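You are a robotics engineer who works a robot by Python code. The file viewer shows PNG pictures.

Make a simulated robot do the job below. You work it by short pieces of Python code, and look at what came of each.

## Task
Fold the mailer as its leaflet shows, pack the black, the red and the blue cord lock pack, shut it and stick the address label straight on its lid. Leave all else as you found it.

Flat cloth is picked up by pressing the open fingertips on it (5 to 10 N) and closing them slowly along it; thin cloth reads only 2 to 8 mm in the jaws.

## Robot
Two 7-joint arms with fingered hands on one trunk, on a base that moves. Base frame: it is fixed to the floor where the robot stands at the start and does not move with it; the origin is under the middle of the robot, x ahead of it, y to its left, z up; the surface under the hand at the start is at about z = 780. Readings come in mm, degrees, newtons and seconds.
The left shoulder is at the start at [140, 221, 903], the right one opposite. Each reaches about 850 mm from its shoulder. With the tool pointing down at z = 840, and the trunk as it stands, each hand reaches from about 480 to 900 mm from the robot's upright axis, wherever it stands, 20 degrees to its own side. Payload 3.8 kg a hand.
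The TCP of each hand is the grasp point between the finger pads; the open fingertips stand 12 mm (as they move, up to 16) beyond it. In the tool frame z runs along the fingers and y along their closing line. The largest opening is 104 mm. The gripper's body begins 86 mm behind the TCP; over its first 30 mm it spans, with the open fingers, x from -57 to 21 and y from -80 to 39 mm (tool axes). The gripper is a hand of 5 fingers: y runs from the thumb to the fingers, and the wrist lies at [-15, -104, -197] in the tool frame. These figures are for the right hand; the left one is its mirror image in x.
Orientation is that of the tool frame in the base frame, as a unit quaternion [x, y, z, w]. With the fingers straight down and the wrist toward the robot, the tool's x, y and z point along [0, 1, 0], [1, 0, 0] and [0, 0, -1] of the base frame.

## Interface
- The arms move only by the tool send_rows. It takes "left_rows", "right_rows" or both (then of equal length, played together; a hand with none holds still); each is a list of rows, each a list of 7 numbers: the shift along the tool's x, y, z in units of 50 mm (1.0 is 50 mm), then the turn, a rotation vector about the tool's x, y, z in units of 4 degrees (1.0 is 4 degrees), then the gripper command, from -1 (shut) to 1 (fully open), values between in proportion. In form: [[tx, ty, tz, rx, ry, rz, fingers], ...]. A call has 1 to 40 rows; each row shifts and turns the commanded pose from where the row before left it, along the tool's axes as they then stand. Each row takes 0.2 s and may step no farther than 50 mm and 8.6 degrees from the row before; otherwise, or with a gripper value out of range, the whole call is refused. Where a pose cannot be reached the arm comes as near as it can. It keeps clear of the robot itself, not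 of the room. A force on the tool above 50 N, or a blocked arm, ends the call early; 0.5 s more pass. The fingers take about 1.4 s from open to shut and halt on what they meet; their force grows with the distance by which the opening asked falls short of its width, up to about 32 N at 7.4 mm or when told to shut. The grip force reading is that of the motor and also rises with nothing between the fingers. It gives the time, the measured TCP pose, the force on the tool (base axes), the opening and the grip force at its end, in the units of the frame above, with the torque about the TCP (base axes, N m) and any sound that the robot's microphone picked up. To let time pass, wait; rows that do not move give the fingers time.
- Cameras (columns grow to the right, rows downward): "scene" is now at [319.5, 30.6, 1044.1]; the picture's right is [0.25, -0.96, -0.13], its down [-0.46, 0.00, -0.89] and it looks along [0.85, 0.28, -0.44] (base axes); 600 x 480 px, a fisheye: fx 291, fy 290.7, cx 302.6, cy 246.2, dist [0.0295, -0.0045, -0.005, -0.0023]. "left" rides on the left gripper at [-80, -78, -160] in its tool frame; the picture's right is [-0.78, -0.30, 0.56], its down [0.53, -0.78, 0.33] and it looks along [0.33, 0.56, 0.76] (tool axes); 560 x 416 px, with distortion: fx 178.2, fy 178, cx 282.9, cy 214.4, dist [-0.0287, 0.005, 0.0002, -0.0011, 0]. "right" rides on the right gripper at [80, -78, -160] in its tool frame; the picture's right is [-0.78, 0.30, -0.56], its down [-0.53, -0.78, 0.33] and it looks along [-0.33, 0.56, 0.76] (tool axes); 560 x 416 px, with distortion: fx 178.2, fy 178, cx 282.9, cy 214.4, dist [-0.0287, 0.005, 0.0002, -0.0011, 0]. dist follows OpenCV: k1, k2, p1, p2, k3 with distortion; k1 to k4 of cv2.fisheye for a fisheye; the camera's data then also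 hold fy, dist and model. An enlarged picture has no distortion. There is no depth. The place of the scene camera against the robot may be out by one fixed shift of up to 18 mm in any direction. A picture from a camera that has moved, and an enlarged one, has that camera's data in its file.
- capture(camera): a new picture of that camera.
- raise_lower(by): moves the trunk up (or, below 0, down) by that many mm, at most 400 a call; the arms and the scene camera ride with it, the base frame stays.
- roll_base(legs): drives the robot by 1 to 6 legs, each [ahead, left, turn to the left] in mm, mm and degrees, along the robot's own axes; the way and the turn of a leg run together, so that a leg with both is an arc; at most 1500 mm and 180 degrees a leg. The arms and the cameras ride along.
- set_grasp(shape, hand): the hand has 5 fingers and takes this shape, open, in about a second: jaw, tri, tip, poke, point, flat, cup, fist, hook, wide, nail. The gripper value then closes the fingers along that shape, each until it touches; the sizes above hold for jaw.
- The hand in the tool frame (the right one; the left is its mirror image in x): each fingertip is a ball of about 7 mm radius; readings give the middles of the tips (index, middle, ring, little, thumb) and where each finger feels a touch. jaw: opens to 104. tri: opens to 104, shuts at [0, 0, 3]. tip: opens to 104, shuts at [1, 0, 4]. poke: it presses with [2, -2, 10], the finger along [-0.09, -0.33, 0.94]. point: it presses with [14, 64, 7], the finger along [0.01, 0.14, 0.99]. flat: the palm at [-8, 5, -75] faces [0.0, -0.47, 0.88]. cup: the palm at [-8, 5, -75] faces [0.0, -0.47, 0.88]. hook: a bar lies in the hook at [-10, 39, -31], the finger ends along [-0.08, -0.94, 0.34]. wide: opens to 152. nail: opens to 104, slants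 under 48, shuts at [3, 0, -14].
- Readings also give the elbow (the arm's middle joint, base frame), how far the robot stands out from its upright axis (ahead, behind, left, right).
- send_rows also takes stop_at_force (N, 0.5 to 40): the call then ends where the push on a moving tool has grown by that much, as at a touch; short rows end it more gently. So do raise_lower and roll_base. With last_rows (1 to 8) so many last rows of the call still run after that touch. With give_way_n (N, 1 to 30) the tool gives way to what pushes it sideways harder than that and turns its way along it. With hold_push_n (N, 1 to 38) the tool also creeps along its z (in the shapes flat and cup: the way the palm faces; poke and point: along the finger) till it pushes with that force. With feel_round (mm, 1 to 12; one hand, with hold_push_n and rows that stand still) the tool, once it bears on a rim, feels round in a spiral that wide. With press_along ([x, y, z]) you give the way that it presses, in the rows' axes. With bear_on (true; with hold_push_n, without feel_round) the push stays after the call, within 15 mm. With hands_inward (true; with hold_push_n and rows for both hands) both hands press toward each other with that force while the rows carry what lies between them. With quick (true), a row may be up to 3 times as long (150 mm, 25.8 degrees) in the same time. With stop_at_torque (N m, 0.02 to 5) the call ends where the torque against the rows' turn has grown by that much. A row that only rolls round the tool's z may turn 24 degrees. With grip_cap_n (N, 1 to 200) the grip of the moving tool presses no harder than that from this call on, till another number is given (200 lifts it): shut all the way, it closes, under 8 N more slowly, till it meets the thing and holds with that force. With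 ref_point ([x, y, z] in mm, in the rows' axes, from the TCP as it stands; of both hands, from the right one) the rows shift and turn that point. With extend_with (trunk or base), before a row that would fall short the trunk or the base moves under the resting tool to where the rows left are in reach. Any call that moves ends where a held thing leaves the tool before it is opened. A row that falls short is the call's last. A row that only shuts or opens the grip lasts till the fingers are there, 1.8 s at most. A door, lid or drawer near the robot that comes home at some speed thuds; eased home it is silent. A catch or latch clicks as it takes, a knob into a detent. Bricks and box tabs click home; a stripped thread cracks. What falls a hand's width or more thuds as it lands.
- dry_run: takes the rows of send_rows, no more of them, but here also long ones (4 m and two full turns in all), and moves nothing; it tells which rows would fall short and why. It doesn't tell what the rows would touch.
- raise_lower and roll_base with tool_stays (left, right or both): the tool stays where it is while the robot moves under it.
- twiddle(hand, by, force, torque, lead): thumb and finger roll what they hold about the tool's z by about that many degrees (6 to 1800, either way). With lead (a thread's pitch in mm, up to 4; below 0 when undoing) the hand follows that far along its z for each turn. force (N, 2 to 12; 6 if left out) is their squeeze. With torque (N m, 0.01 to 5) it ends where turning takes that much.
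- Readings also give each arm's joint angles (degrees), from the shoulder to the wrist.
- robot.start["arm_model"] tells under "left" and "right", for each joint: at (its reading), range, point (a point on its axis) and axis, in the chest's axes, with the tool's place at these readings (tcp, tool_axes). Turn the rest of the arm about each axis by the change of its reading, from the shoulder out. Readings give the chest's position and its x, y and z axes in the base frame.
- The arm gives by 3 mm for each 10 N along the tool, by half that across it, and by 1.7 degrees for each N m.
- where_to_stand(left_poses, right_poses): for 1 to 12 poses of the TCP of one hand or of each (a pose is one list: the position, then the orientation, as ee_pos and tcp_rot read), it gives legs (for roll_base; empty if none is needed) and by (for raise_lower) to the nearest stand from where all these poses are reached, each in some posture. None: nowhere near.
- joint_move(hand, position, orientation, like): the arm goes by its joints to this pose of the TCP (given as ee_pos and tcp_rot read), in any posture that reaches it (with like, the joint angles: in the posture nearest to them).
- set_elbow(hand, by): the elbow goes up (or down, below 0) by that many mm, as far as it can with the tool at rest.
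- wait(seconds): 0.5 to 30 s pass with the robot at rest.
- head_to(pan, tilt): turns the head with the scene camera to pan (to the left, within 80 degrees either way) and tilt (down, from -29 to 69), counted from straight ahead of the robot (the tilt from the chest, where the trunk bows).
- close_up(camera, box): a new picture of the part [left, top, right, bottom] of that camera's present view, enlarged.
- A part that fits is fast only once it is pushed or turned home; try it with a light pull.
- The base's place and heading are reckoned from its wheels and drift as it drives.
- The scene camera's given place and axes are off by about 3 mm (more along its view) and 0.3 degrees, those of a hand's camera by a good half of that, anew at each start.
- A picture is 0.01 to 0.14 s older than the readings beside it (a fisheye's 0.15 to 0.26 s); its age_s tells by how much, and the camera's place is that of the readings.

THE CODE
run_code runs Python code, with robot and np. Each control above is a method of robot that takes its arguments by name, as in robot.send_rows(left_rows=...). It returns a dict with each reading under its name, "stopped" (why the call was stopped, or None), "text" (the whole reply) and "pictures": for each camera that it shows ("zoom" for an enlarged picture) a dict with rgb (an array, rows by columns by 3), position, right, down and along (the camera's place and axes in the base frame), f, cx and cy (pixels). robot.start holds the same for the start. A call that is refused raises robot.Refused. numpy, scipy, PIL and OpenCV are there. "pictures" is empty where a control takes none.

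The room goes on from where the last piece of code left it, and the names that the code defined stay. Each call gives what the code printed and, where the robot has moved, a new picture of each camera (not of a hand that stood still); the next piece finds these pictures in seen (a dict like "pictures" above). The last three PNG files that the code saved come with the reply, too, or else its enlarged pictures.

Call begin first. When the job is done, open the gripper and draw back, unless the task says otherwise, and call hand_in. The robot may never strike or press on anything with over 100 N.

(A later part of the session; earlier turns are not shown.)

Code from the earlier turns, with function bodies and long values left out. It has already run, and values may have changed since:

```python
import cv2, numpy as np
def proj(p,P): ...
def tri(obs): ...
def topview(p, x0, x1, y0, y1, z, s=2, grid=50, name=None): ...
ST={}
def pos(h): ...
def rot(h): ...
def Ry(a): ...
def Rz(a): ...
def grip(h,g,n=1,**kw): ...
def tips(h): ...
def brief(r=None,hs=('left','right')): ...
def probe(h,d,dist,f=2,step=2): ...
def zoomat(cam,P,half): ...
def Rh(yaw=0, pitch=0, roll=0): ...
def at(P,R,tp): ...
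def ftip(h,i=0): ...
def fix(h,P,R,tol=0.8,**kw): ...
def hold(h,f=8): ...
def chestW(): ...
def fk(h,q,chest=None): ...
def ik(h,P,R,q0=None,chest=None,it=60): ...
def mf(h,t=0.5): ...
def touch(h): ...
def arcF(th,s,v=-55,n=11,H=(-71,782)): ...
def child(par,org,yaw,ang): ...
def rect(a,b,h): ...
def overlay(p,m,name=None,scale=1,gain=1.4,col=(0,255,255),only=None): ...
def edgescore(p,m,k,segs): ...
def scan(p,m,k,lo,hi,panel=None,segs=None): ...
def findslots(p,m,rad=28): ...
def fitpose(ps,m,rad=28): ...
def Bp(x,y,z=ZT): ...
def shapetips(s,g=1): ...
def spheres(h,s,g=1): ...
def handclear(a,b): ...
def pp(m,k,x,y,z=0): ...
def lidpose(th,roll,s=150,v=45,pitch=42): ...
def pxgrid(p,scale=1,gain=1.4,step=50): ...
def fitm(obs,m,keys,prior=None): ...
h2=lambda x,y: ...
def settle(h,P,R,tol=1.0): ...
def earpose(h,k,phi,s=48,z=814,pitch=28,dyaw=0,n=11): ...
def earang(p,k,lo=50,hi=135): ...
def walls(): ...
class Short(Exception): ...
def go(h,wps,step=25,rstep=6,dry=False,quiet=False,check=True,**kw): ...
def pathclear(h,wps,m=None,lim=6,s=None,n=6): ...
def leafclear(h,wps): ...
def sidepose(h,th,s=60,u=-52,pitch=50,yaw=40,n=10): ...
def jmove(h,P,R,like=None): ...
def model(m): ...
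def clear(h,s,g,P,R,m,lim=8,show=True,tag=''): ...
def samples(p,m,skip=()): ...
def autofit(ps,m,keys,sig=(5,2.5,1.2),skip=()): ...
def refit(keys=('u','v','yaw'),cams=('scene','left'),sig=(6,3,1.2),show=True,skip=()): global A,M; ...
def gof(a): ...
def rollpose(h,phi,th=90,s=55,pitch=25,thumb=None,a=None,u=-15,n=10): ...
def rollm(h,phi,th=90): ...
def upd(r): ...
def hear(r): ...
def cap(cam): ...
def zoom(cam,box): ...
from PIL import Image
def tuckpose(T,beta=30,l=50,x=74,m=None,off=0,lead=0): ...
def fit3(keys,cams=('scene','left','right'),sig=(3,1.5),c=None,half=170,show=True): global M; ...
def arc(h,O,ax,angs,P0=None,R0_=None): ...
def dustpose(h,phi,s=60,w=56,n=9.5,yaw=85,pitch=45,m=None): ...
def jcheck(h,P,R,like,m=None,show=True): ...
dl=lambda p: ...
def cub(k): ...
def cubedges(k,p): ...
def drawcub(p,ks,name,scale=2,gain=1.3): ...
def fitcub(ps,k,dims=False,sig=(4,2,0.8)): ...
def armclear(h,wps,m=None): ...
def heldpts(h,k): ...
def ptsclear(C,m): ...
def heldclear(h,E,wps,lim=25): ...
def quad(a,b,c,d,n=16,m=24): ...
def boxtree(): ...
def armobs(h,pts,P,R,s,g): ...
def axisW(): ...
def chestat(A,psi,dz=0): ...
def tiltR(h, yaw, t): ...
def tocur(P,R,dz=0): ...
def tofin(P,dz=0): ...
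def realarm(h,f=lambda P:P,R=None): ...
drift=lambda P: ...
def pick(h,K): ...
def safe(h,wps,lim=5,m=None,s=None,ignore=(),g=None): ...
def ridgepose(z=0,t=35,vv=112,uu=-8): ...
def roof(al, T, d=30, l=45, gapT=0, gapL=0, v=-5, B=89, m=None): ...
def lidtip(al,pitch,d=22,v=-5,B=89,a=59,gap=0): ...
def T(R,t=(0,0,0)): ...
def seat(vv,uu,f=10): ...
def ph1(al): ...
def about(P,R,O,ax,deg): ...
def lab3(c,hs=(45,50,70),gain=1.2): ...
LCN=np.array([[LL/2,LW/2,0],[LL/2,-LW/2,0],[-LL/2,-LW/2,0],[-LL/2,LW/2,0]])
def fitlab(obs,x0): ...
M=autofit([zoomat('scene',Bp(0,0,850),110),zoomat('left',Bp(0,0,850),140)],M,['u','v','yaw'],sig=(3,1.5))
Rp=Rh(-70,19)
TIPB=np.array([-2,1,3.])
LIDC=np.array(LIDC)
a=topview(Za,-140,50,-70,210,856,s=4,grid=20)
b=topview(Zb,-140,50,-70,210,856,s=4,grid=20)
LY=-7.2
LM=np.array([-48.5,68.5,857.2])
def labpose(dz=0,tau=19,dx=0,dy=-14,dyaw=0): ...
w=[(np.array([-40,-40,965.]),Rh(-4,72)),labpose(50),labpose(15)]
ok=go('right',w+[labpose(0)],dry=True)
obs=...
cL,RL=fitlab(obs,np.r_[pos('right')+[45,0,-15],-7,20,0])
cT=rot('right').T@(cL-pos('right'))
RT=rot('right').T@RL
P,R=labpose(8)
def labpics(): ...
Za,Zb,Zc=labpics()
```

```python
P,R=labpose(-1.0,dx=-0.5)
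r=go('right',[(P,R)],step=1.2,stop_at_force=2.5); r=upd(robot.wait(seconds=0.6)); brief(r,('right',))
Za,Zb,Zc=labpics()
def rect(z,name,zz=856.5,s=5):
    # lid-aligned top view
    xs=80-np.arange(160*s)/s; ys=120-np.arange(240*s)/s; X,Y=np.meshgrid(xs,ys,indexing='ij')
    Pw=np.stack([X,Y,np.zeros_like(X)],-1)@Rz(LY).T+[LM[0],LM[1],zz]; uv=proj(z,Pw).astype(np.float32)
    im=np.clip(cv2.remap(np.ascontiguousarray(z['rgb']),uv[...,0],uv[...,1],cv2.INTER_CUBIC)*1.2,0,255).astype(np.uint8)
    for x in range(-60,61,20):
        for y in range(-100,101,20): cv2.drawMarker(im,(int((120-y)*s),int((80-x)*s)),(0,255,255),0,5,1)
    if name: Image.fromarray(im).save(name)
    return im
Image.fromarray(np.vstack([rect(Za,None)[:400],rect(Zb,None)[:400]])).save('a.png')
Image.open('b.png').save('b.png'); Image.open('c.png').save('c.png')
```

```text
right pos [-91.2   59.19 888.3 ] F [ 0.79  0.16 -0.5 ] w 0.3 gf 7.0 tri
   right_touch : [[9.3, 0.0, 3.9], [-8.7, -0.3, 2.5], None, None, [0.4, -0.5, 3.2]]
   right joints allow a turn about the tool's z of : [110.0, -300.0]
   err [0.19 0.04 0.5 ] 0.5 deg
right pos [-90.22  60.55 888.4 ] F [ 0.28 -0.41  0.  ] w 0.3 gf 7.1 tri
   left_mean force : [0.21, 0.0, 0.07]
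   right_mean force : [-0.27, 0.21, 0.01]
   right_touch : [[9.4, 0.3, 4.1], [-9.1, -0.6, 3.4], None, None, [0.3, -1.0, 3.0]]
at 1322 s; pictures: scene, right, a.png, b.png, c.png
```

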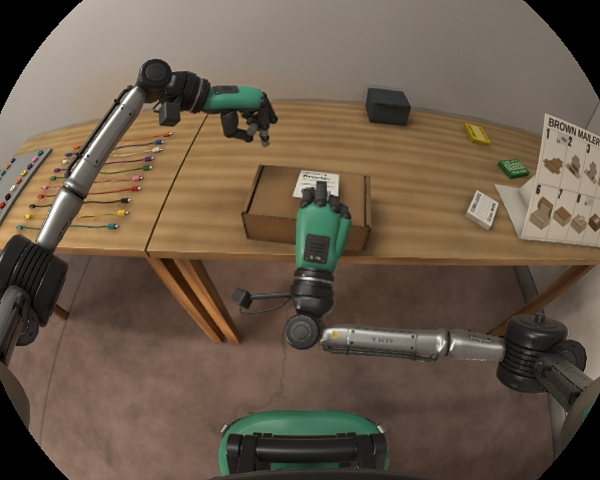

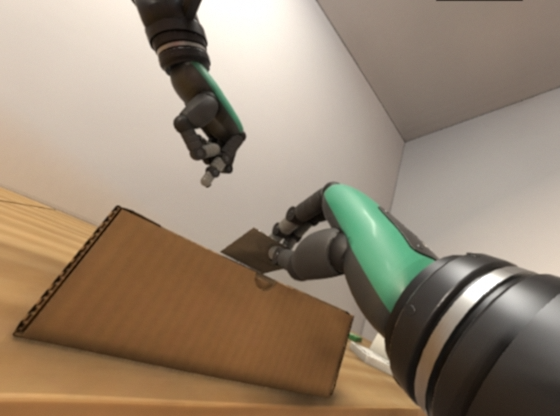

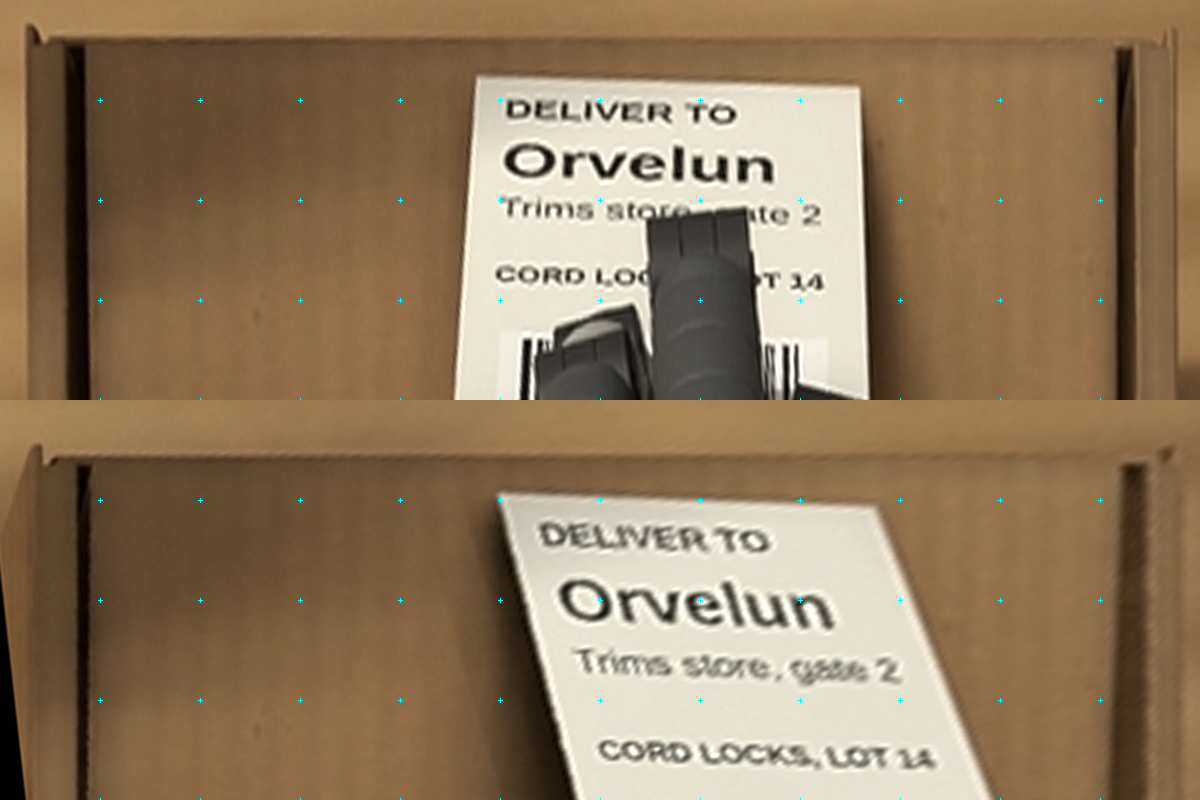

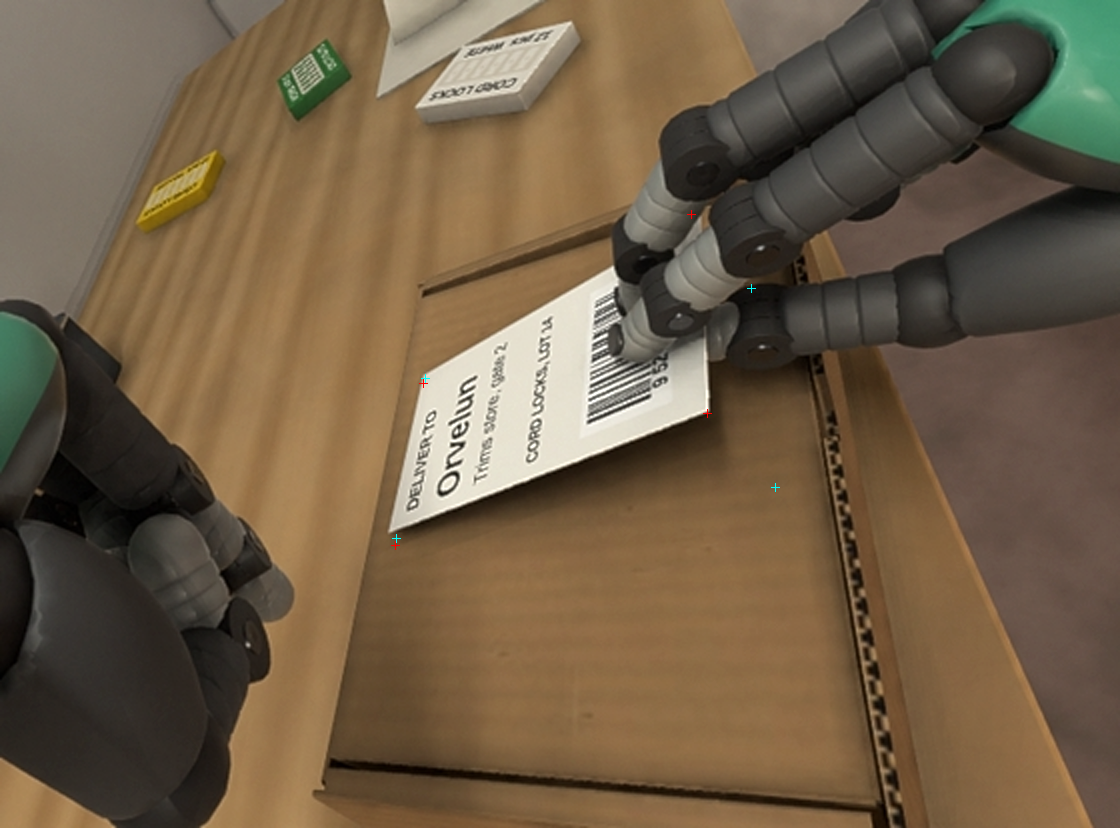

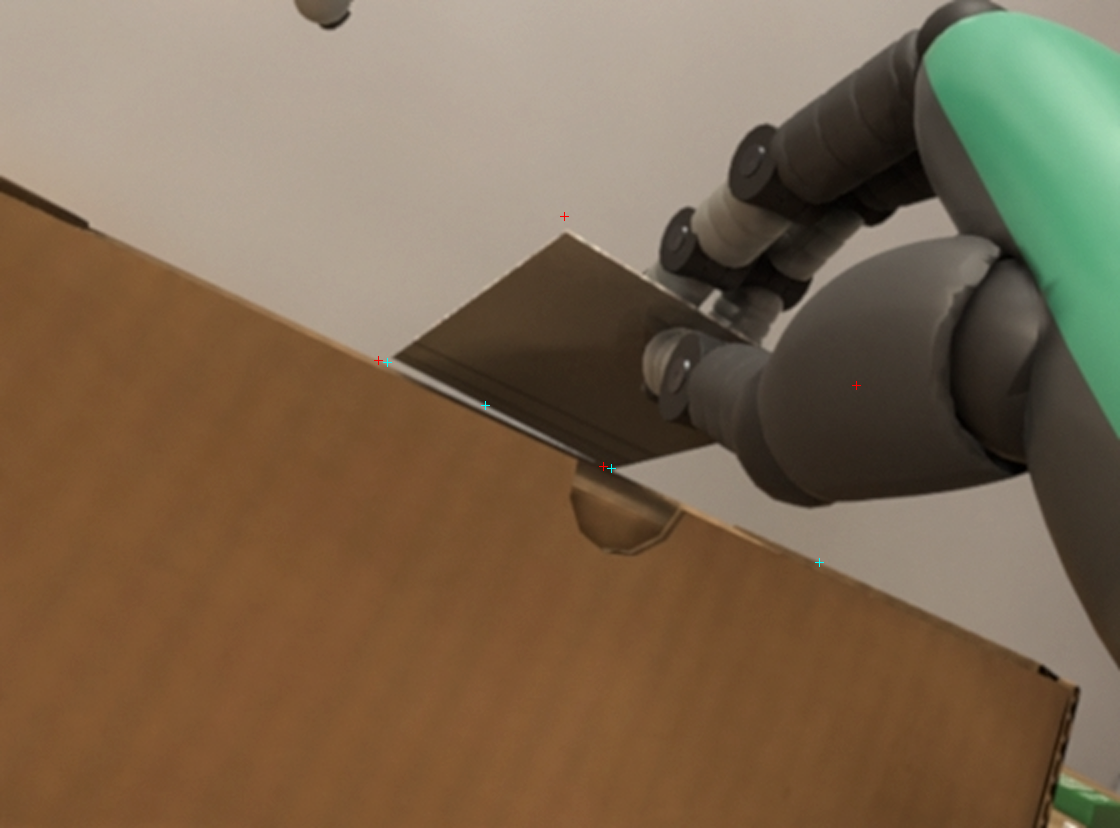

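```python
tg=LM+Rz(LY)@[51.5,-16.5,0]
w=[(tg+[0,40,60]-Rp@TIPB,Rp),(tg+[0,0,22]-Rp@TIPB,Rp)]
pathclear('left',w+[(tg+[0,0,10]-Rp@TIPB,Rp)],lim=15)
go('left',w,step=10); print(tips('left')[0],tg)
d=tg+[0,0,22]-(pos('left')+rot('left')@TIPB)
go('left',[(pos('left')+d+[0,0,-4],None)],step=2); print(tips('left')[0])
Za,Zb,Zc=labpics()
```

```text
Traceback (most recent call last):
  File "code72", line 4, in model
    def model(m): return _model({**m,'z':m.get('z',0)-2.0})   # outlines on the board's mid plane
                         ~~~~~~^^^^^^^^^^^^^^^^^^^^^^^^^^^^
  File "code27", line 12, in model
    F['B']=child(B,(68.5,0),-90,g('B')); O['B']=rect(-109.3,109.3,74)
                                                ~~~~^^^^^^^^^^^^^^^^^
  File "code206", line 7, in rect
    Pw=np.stack([X,Y,np.zeros_like(X)],-1)@Rz(LY).T+[LM[0],LM[1],zz]; uv=proj(z,Pw).astype(np.float32)
                                                                         ~~~~^^^^^^
  File "code4", line 7, in proj
    d=P-p['position']; X=d@p['right']; Y=d@p['down']; Z=d@p['along']
        ~^^^^^^^^^^^^
TypeError: 'float' object is not subscriptable
at 1322 s; pictures: none, as the robot has not moved
```

```python
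lidview=rect
def rect(a,b,h): return [(a,0),(a,h),(b,h),(b,0)]
tg=LM+Rz(LY)@[51.5,-16.5,0]
w=[(tg+[0,40,60]-Rp@TIPB,Rp),(tg+[0,0,22]-Rp@TIPB,Rp)]
pathclear('left',w+[(tg+[0,0,10]-Rp@TIPB,Rp)],lim=15)
go('left',w,step=10); print(tips('left')[0],tg)
d=tg+[0,0,22]-(pos('left')+rot('left')@TIPB)
go('left',[(pos('left')+d+[0,0,-4],None)],step=2); print(tips('left')[0])
Za,Zb,Zc=labpics()
```

```text
clear left {'lid': (2, 'idxT-', np.float64(3.0)), 'B': (14, 'idxT+', np.float64(3.0))} hands (43, 'thB', 'idxT')
left pos [  3.33  48.08 881.3 ] F [ 0.35  0.41 -0.3 ] w 0.0 gf 0.0 poke
   right_touch : [[9.6, 0.2, 4.1], [-7.8, -0.5, 3.0], None, None, [0.0, -0.5, 4.0]]
   left joints allow a turn about the tool's z of : [40.0, -170.0]
   err [ 1.58 -0.08 -0.41] 0.1 deg
[  1.86  46.85 878.46] [  0.53  45.68 857.2 ]
left pos [  2.76  49.22 877.2 ] F [0.7  0.19 0.1 ] w 0.0 gf 0.1 poke
   right_touch : [[9.0, -1.9, 4.5], [-8.7, 0.2, 2.5], None, None, [-0.6, -0.7, 2.4]]
   left joints allow a turn about the tool's z of : [50.0, -170.0]
   err [ 1.01  1.05 -0.51] 0.0 deg
[  1.29  47.98 874.36]
at 1326 s; pictures: scene, left, a.png, b.png, c.png
```

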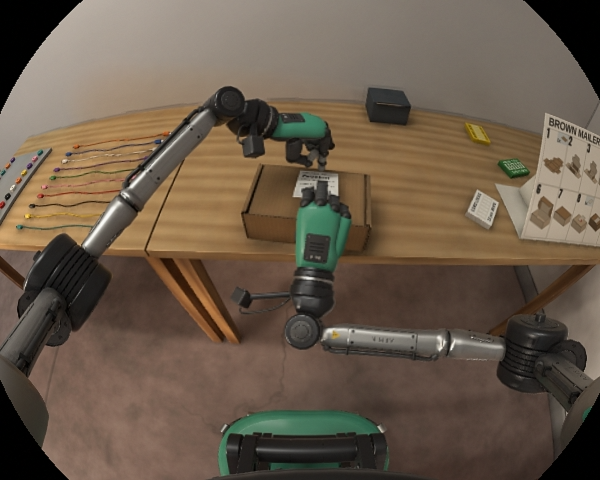

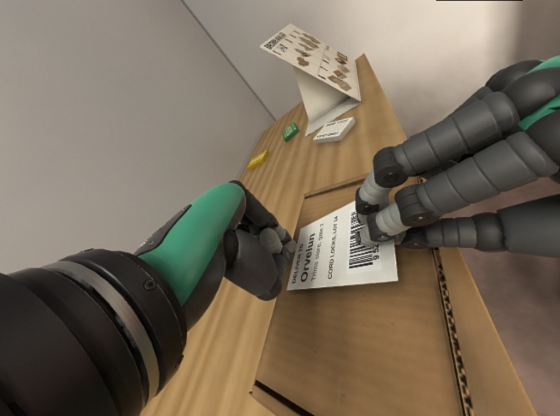

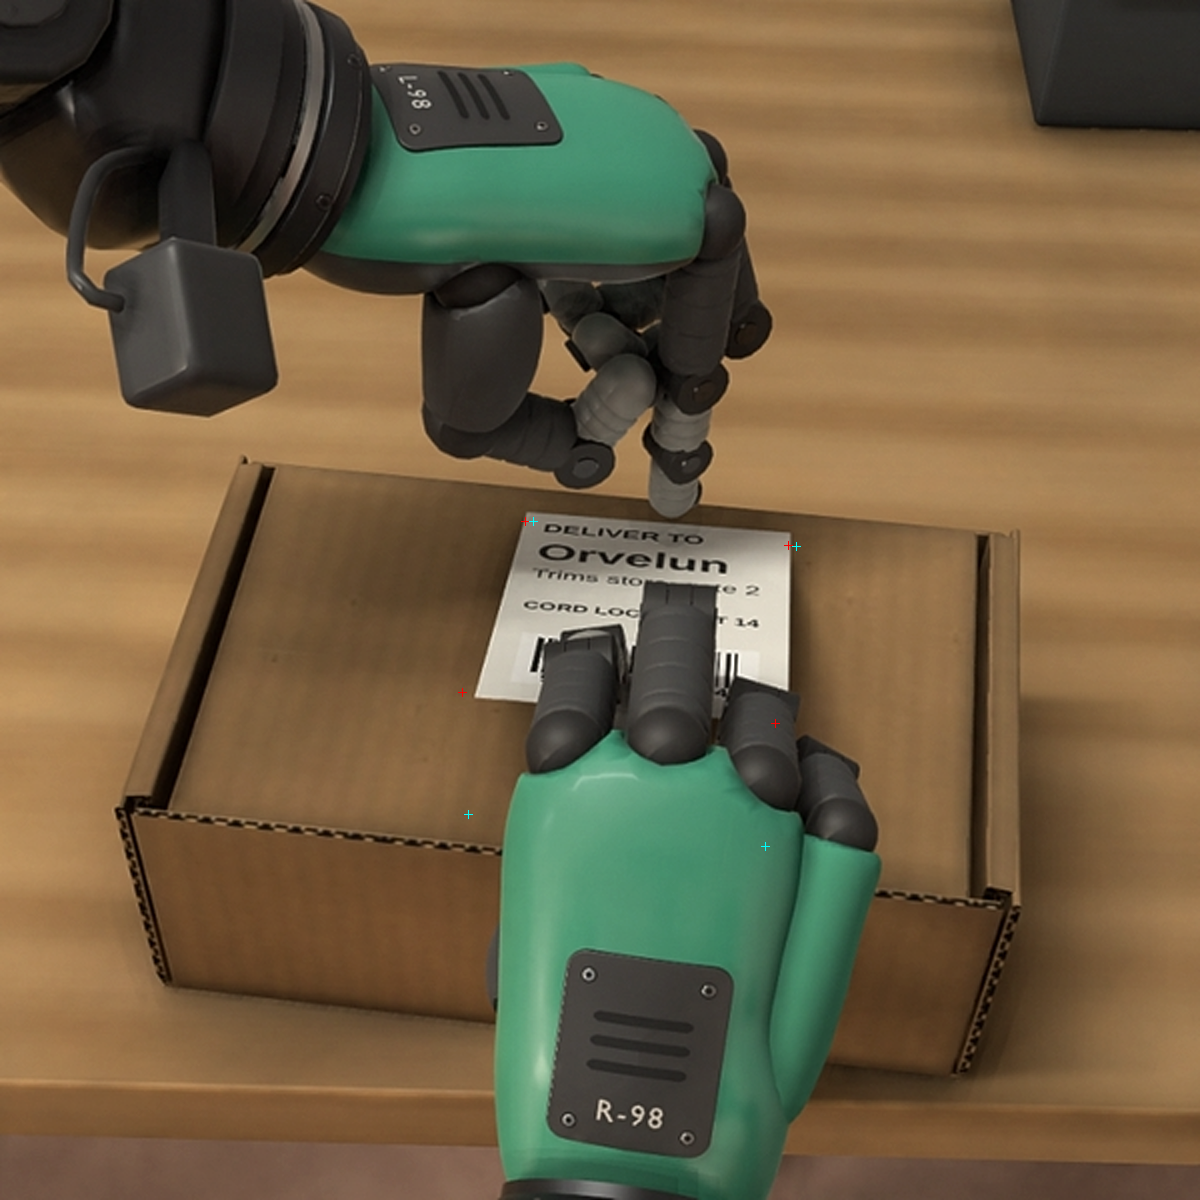

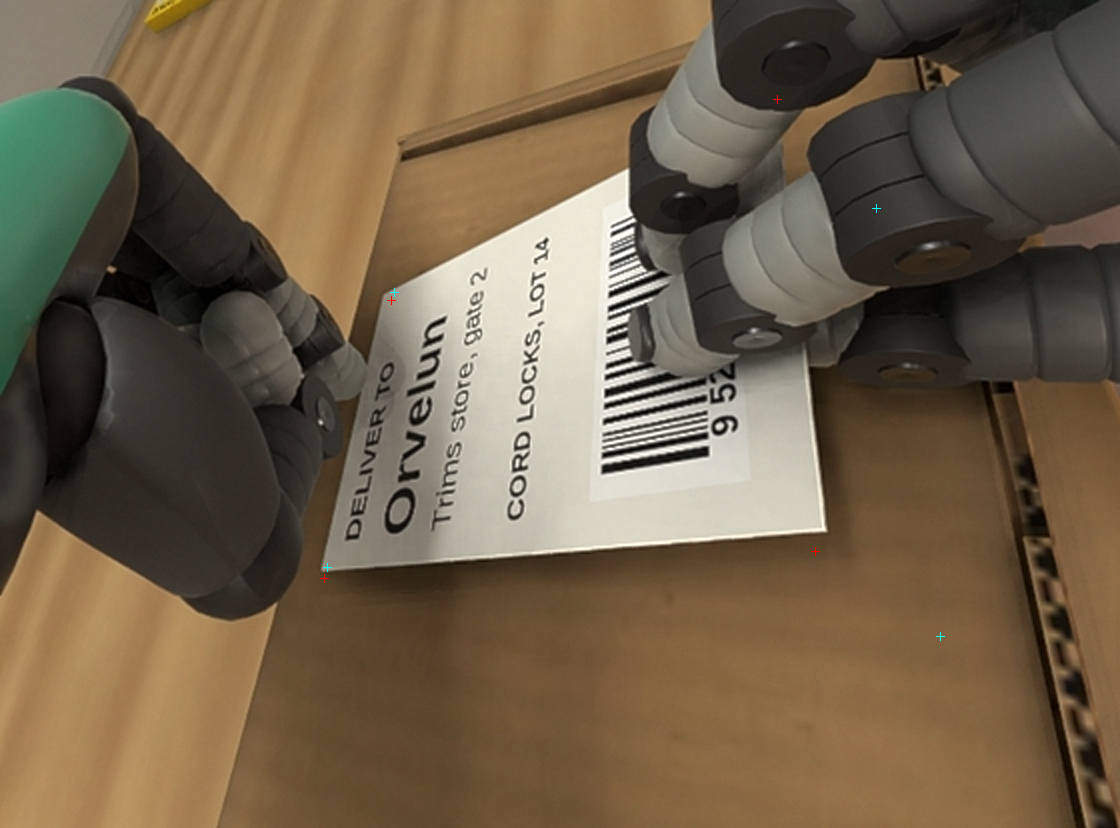

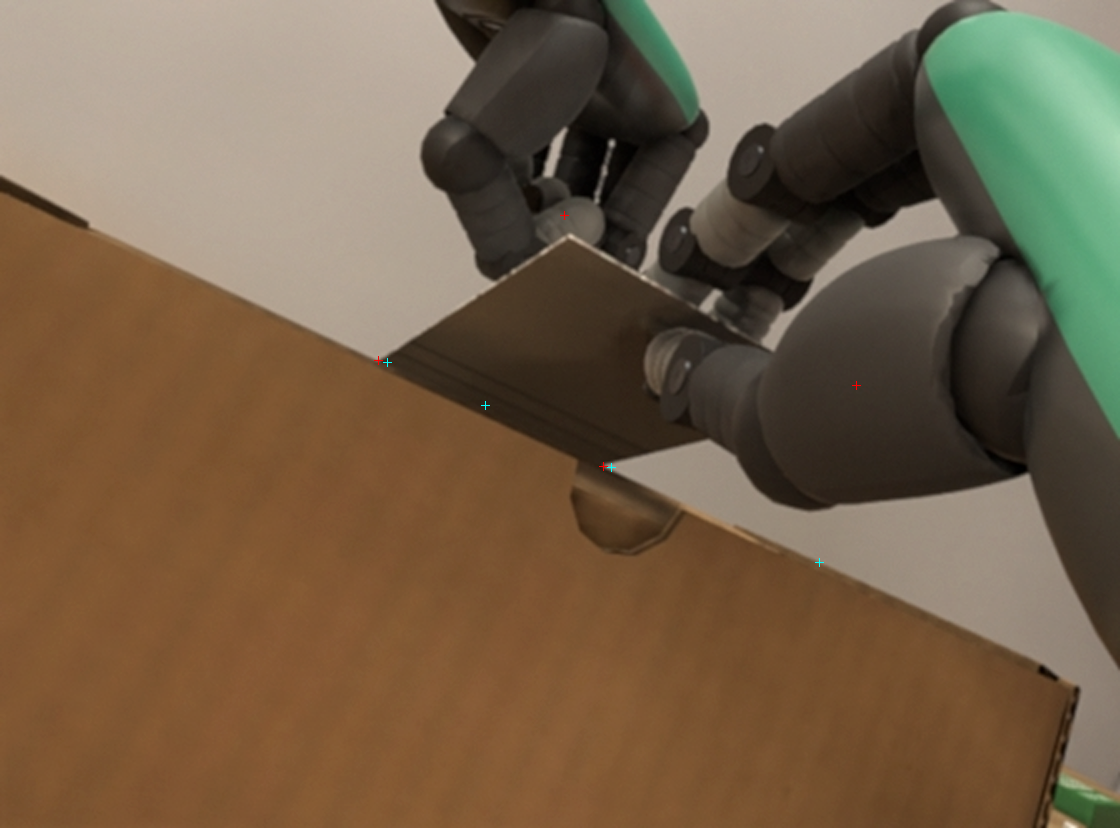

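```python
Image.fromarray(np.vstack([lidview(Za,None)[:400],lidview(Zb,None)[:400]])).save('a.png')
obs=[(0,Za,(527,513)),(1,Za,(790,533)),(3,Za,(475,698)),(0,Zb,(322,571)),(1,Zb,(384,295)),(3,Zb,(826,531)),(0,Zc,(380,361)),(1,Zc,(599,464)),(3,Zc,(569,235))]
c_,R_=fitlab(obs,np.r_[pos('right')+[45,0,-15],-7,20,0]); print(((c_+LCN@R_.T-LM)@Rz(LY)).round(1))
c_,R_=fitlab(obs[3:6],np.r_[c_,-7,18,0]); print(((c_+LCN@R_.T-LM)@Rz(LY)).round(1))
```

```text
label [-45.3  54.  874.4  -5.4  17.3  -0. ] res 1.2
[[ 58.2  25.7   0.3]
 [ 60.6 -50.3   0.3]
 [-48.2 -53.6  34.2]
 [-50.6  22.3  34.2]]
label [-46.4  53.9 875.2  -5.7  17.4  -0.1] res 0.0
[[ 57.3  25.3   0.9]
 [ 59.3 -50.7   1. ]
 [-49.4 -53.6  35.1]
 [-51.5  22.4  34.9]]
at 1326 s; pictures: a.png
```

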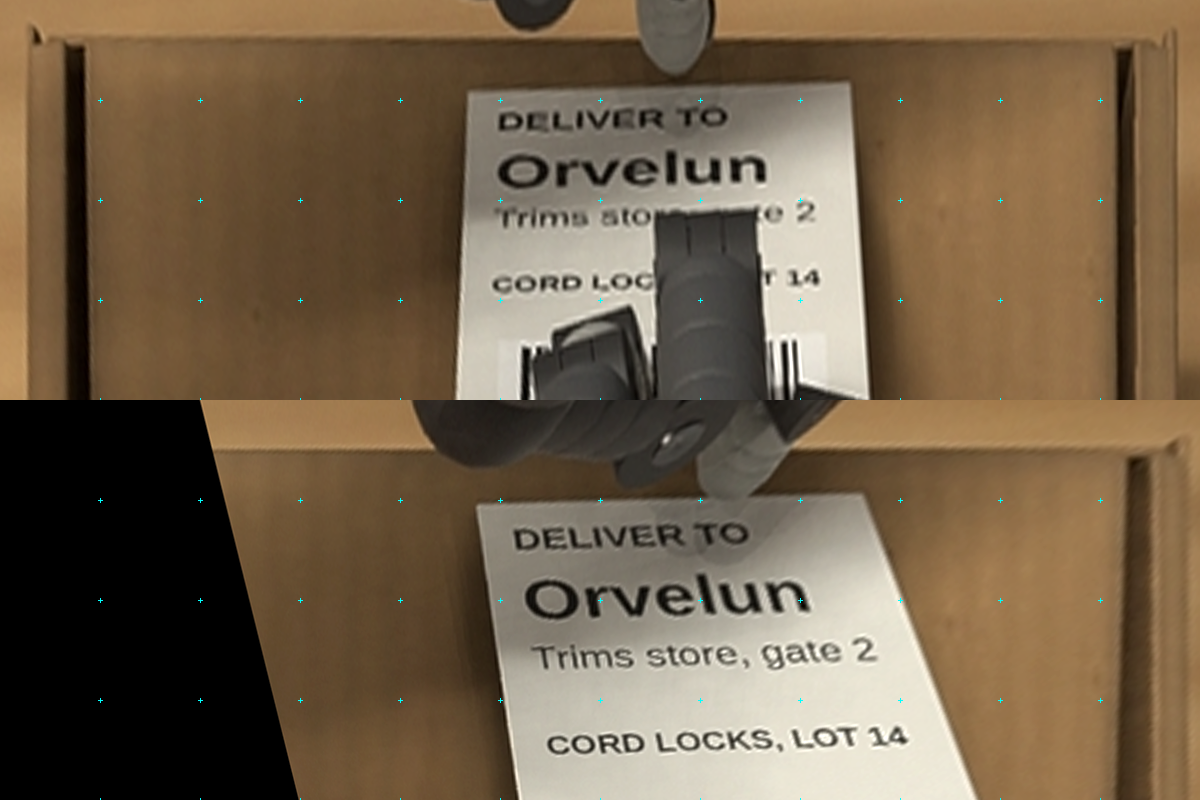

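```python
E=LM+Rz(LY)@[59,-12.5,0]
P,R=about(pos('right'),rot('right'),E,[0,0,1],-1.7)
go('right',[(P+[-0.8,0,0],R)],step=1.5,rstep=0.6)
tg=LM+Rz(LY)@[49.5,-12.5,0]; t0=pos('left')+rot('left')@TIPB
go('left',[(pos('left')+np.r_[(tg-t0)[:2],-2],None)],step=2,quiet=True)
probe('left',[0,0,-1],9,f=1.5,step=1); print(touch('left')[0],(touch('left')[0]-LM)@Rz(LY) if touch('left')[0] is not None else None)
r=upd(robot.wait(seconds=0.6)); brief(r)
Za,Zb,Zc=labpics()
Image.fromarray(np.vstack([lidview(Za,None)[:400],lidview(Zb,None)[:400]])).save('a.png')
```

```text
right pos [-91.51  61.08 887.9 ] F [-0.6  -0.54  0.3 ] w 0.3 gf 6.9 tri
   right_touch : [[9.2, -0.8, 3.8], [-9.4, -0.4, 2.6], None, None, [-0.1, -0.2, 2.8]]
   right joints allow a turn about the tool's z of : [100.0, -290.0]
   err [-0.89 -2.39 -0.5 ] 0.1 deg
STOPPED stopped in row 9 (left hand): the force on the tool changed by as much as was asked; the commanded pose now lies on the row's line, as far along as the tool got
probe stopped in row 9 (left hand): the force on the tool changed by as much as was asked; the commanded pose now lies on the row's line, as far along as the tool got pos [ -0.5   52.09 869.9 ] F [0.22 0.35 1.6 ] tip [ -2.16  49.05 867.52]
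[-3.8, 45.9, 861.2] [ 47.18 -16.82   4.  ]
left pos [ -0.62  52.03 869.6 ] F [0.03 0.73 1.  ] w 0.0 gf 0.1 poke
right pos [-91.36  61.24 887.6 ] F [ 0.28 -0.41 -0.6 ] w 0.3 gf 7.1 tri
   left_mean force : [0.15, 0.34, 1.33]
   left_touch : [[-4.3, 0.6, 8.5], None, None, None, None]
   right_mean force : [0.07, 0.07, -0.48]
   right_touch : [[8.6, -1.2, 3.4], [-8.8, 0.3, 2.8], None, None, [0.4, -1.3, 2.5]]
at 1331 s; pictures: scene, left, b.png, c.png, a.png
```

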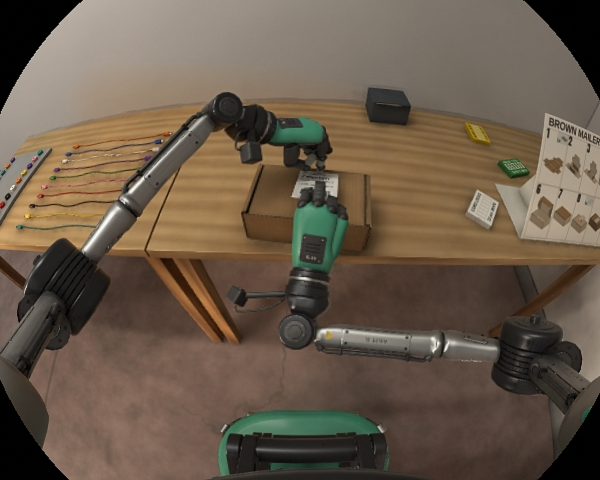

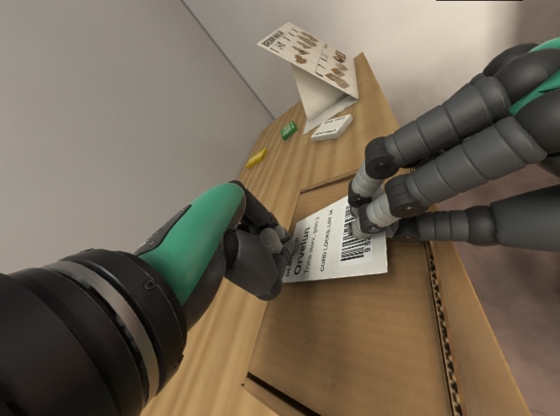

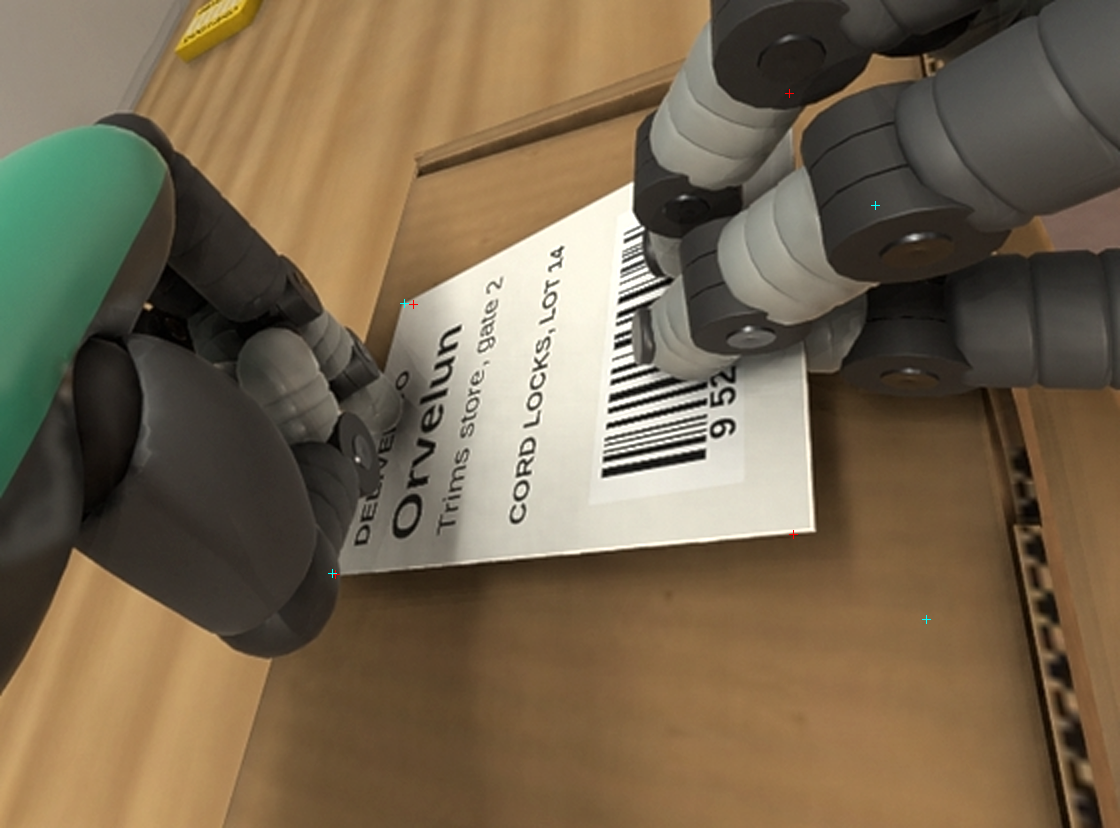

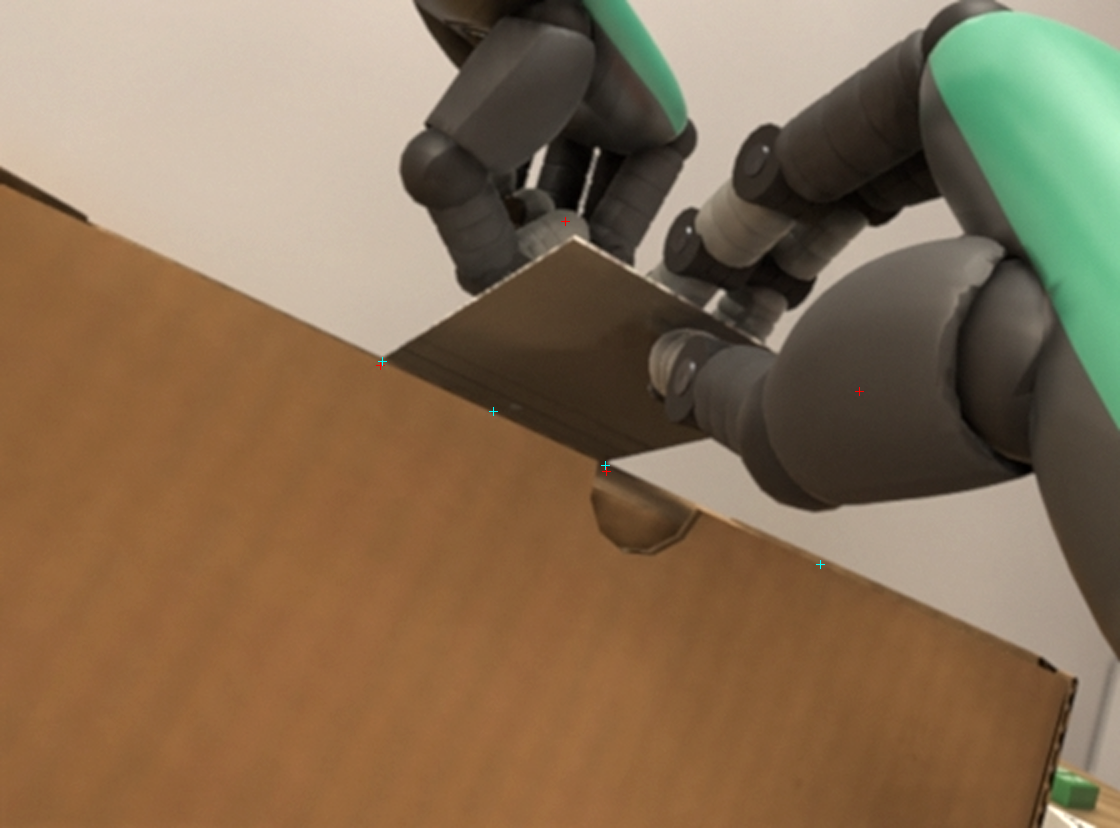

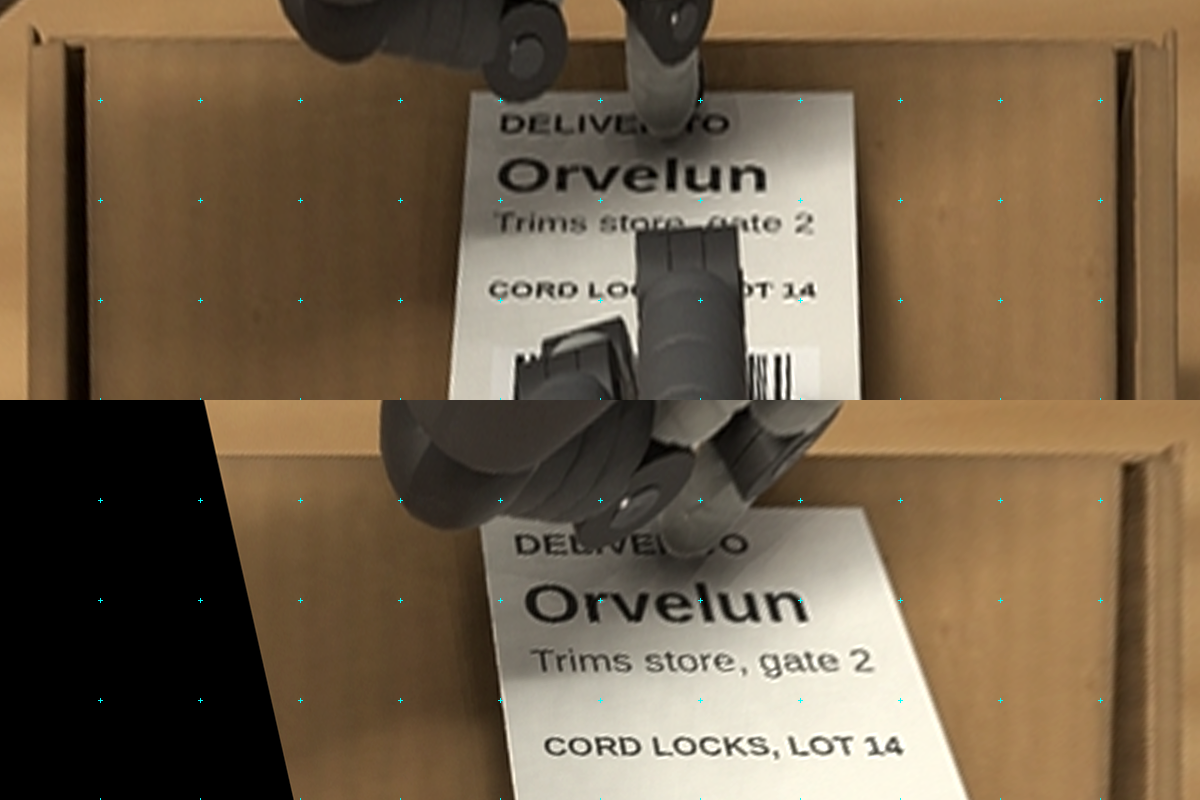

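```python
hold('left',2.5)
p=pos('right'); R=rot('right'); back=Rz(LY)@[-1,0,0]
r=go('right',[(p+R[:,1]*6,None,-0.75)],step=1.5); 
r=grip('right',-0.75,2); brief(r); print(ST['right_fingertips'])
Za,Zb,Zc=labpics()
Image.fromarray(np.vstack([lidview(Za,None)[:400],lidview(Zb,None)[:400]])).save('a.png')
```

```text
left pos [ -0.37  51.84 869.6 ] F [ 0.06 -1.08  3.4 ] w 0.0 gf 0.0 poke
   left_mean force : [0.05, -0.02, 1.92]
   left_still pressing with : 2.5
   left_touch : [[-3.8, 2.9, 10.0], None, None, None, None]
   right_mean force : [0.16, 0.18, 0.01]
   right_touch : [[8.9, -0.4, 4.9], [-8.8, -0.2, 3.3], None, None, [1.5, -1.3, 3.2]]
   left joints allow a turn about the tool's z of : [50.0, -170.0]
right pos [-89.3   60.45 892.5 ] F [-0.95  0.95 -0.6 ] w 13.3 gf 0.1 tri
   left_still pressing with : 2.5
   left_touch : [[-5.1, 2.4, 11.0], None, None, None, None]
   right joints allow a turn about the tool's z of : [110.0, -290.0]
   err [ 0.72 -0.27 -0.9 ] 0.1 deg
left pos [ -0.44  51.97 869.4 ] F [ 0.92 -1.04  2.6 ] w 0.0 gf 0.0 poke
right pos [-89.4   60.48 892.3 ] F [-0.82 -0.25  0.3 ] w 12.5 gf 0.1 tri
   left_mean force : [0.35, -0.24, 2.69]
   left_still pressing with : 2.5
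   left_touch : [[-4.3, 1.9, 9.9], None, None, None, None]
   right_mean force : [-0.48, -0.11, -0.24]
   right joints allow a turn about the tool's z of : [110.0, -290.0]
[[9.3, 12.9, 3.7], [-7.7, 12.9, 4.4], [-24.9, -7.6, -56.3], [-35.8, -8.2, -61.8], [0.9, -16.0, 2.4]]
at 1334 s; pictures: scene, right, b.png, c.png, a.png
```

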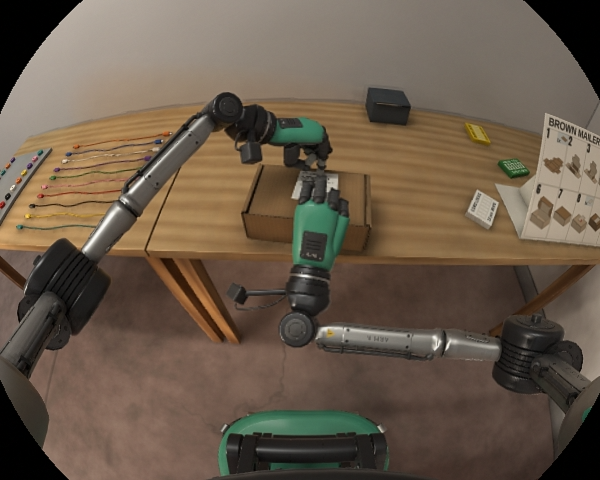

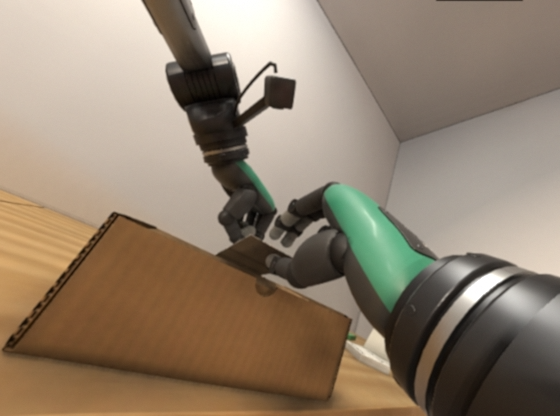

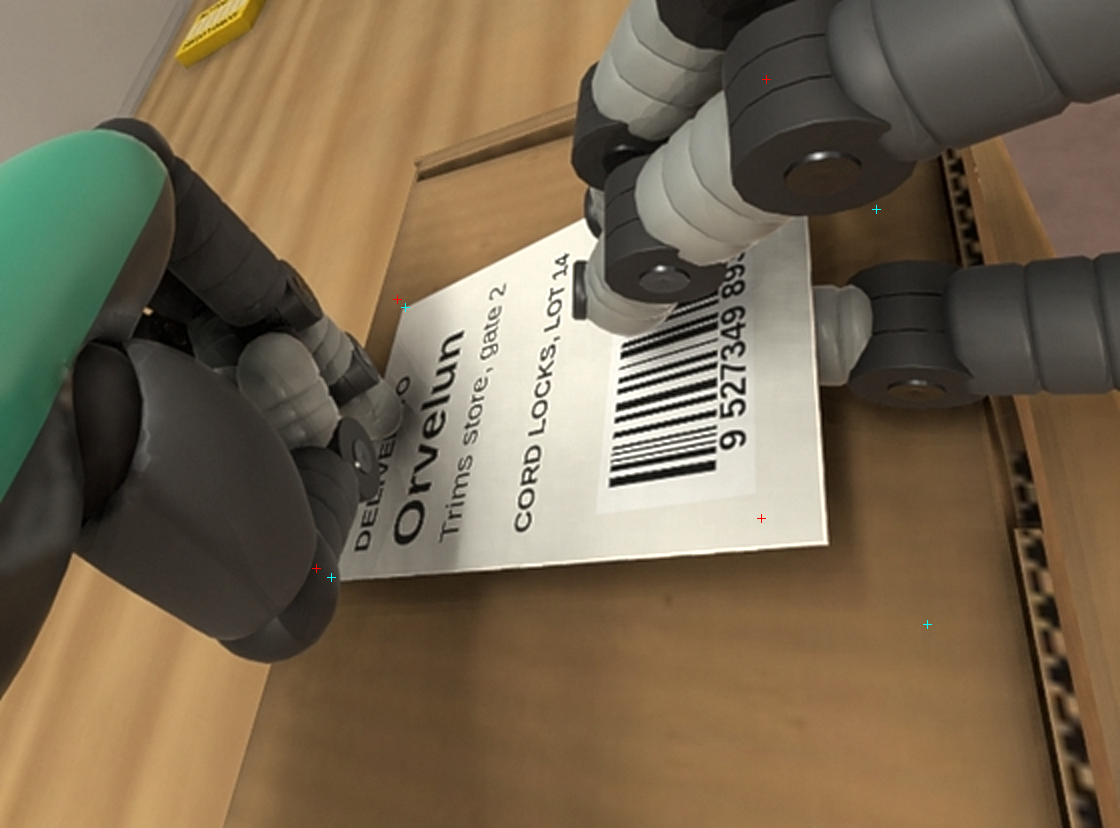

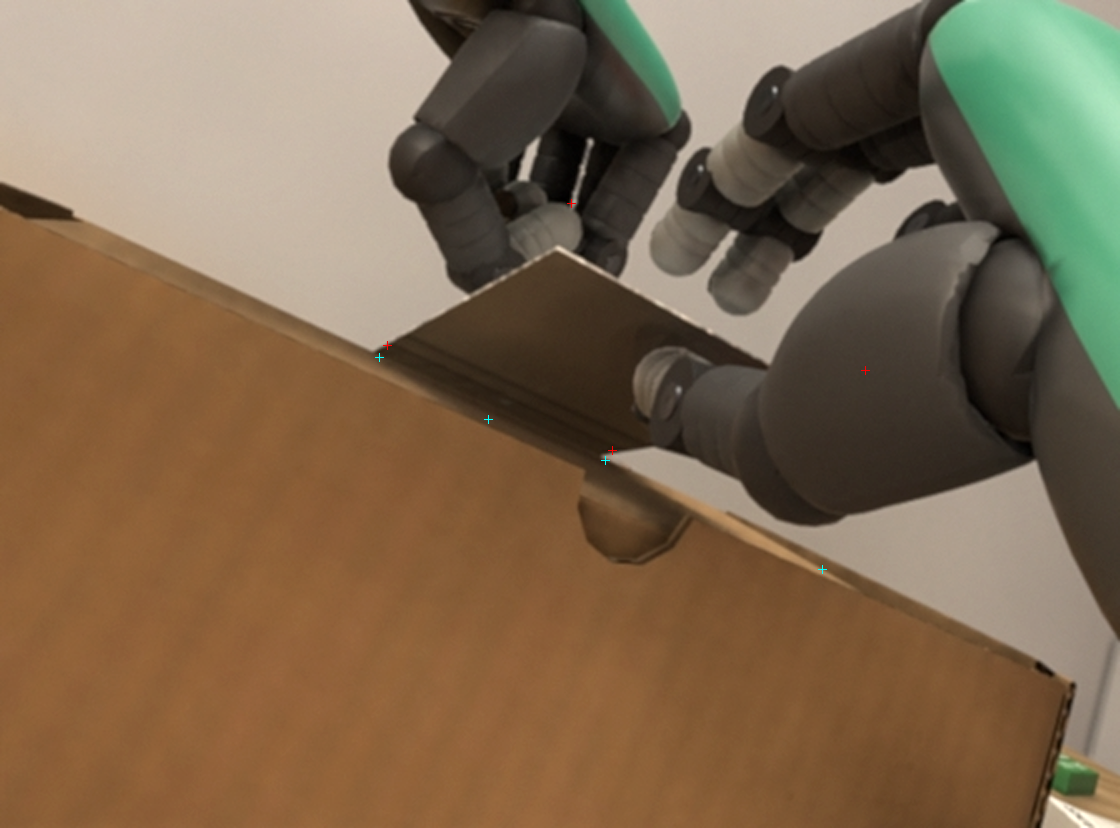

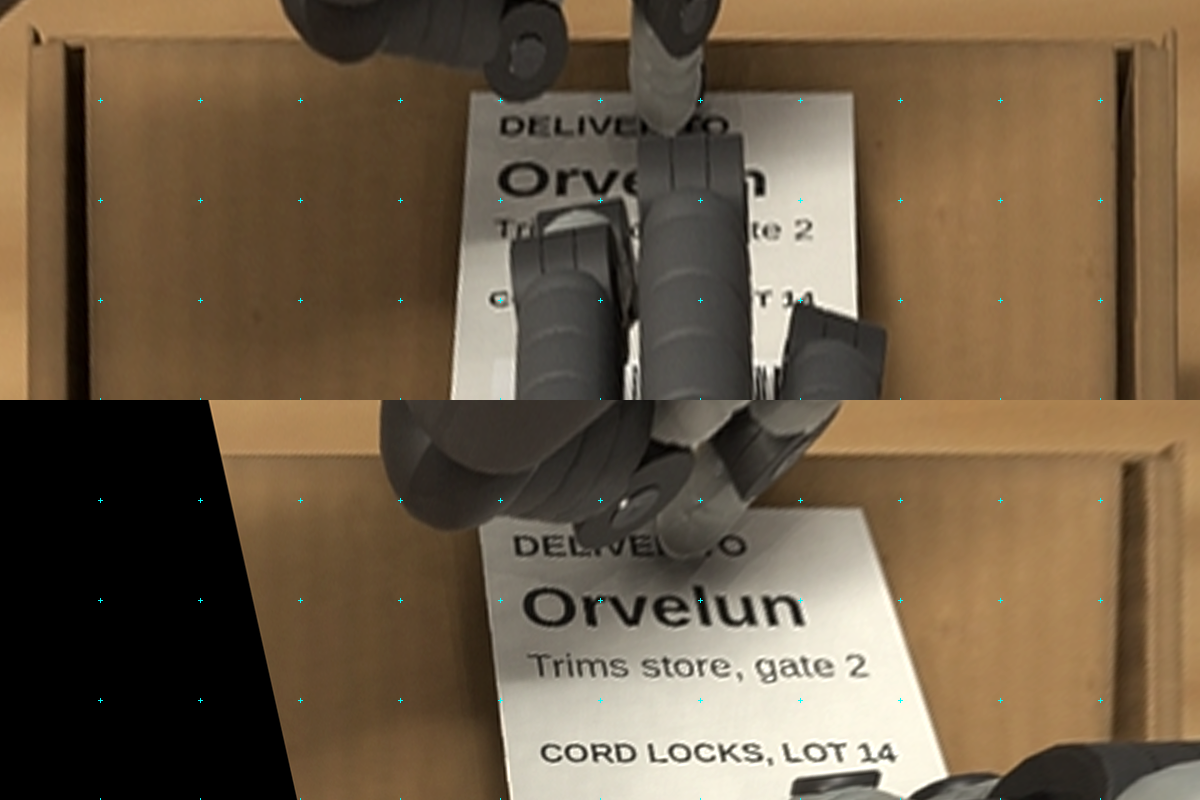

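```python
p=pos('right')
r=go('right',[(p+back*12+[0,0,1],None),(p+back*32+[0,0,1.5],None)],step=1.3,stop_at_force=3)
r=upd(robot.wait(seconds=0.6)); brief(r)
Za,Zb,Zc=labpics()
lidview(Za,'a.png')
```

```text
right pos [-121.15   65.46  896.2 ] F [-0.03  0.22  0.3 ] w 11.7 gf 0.1 tri
   left_still pressing with : 2.5
   right joints allow a turn about the tool's z of : [110.0, -280.0]
   err [-0.    0.97  2.4 ] 0.2 deg
left pos [ -0.47  53.45 866.4 ] F [-1.14  1.01  2.4 ] w 0.0 gf 0.1 poke
right pos [-121.27   65.71  896.3 ] F [ 0.7  -0.76 -0.4 ] w 11.7 gf 0.1 tri
   left_mean force : [-0.49, 0.47, 1.77]
   left_still pressing with : 2.5
   left_touch : [[-4.1, 3.1, 10.9], None, None, None, None]
   right_mean force : [-0.18, 0.49, 0.18]
at 1341 s; pictures: scene, right, b.png, c.png, a.png
```

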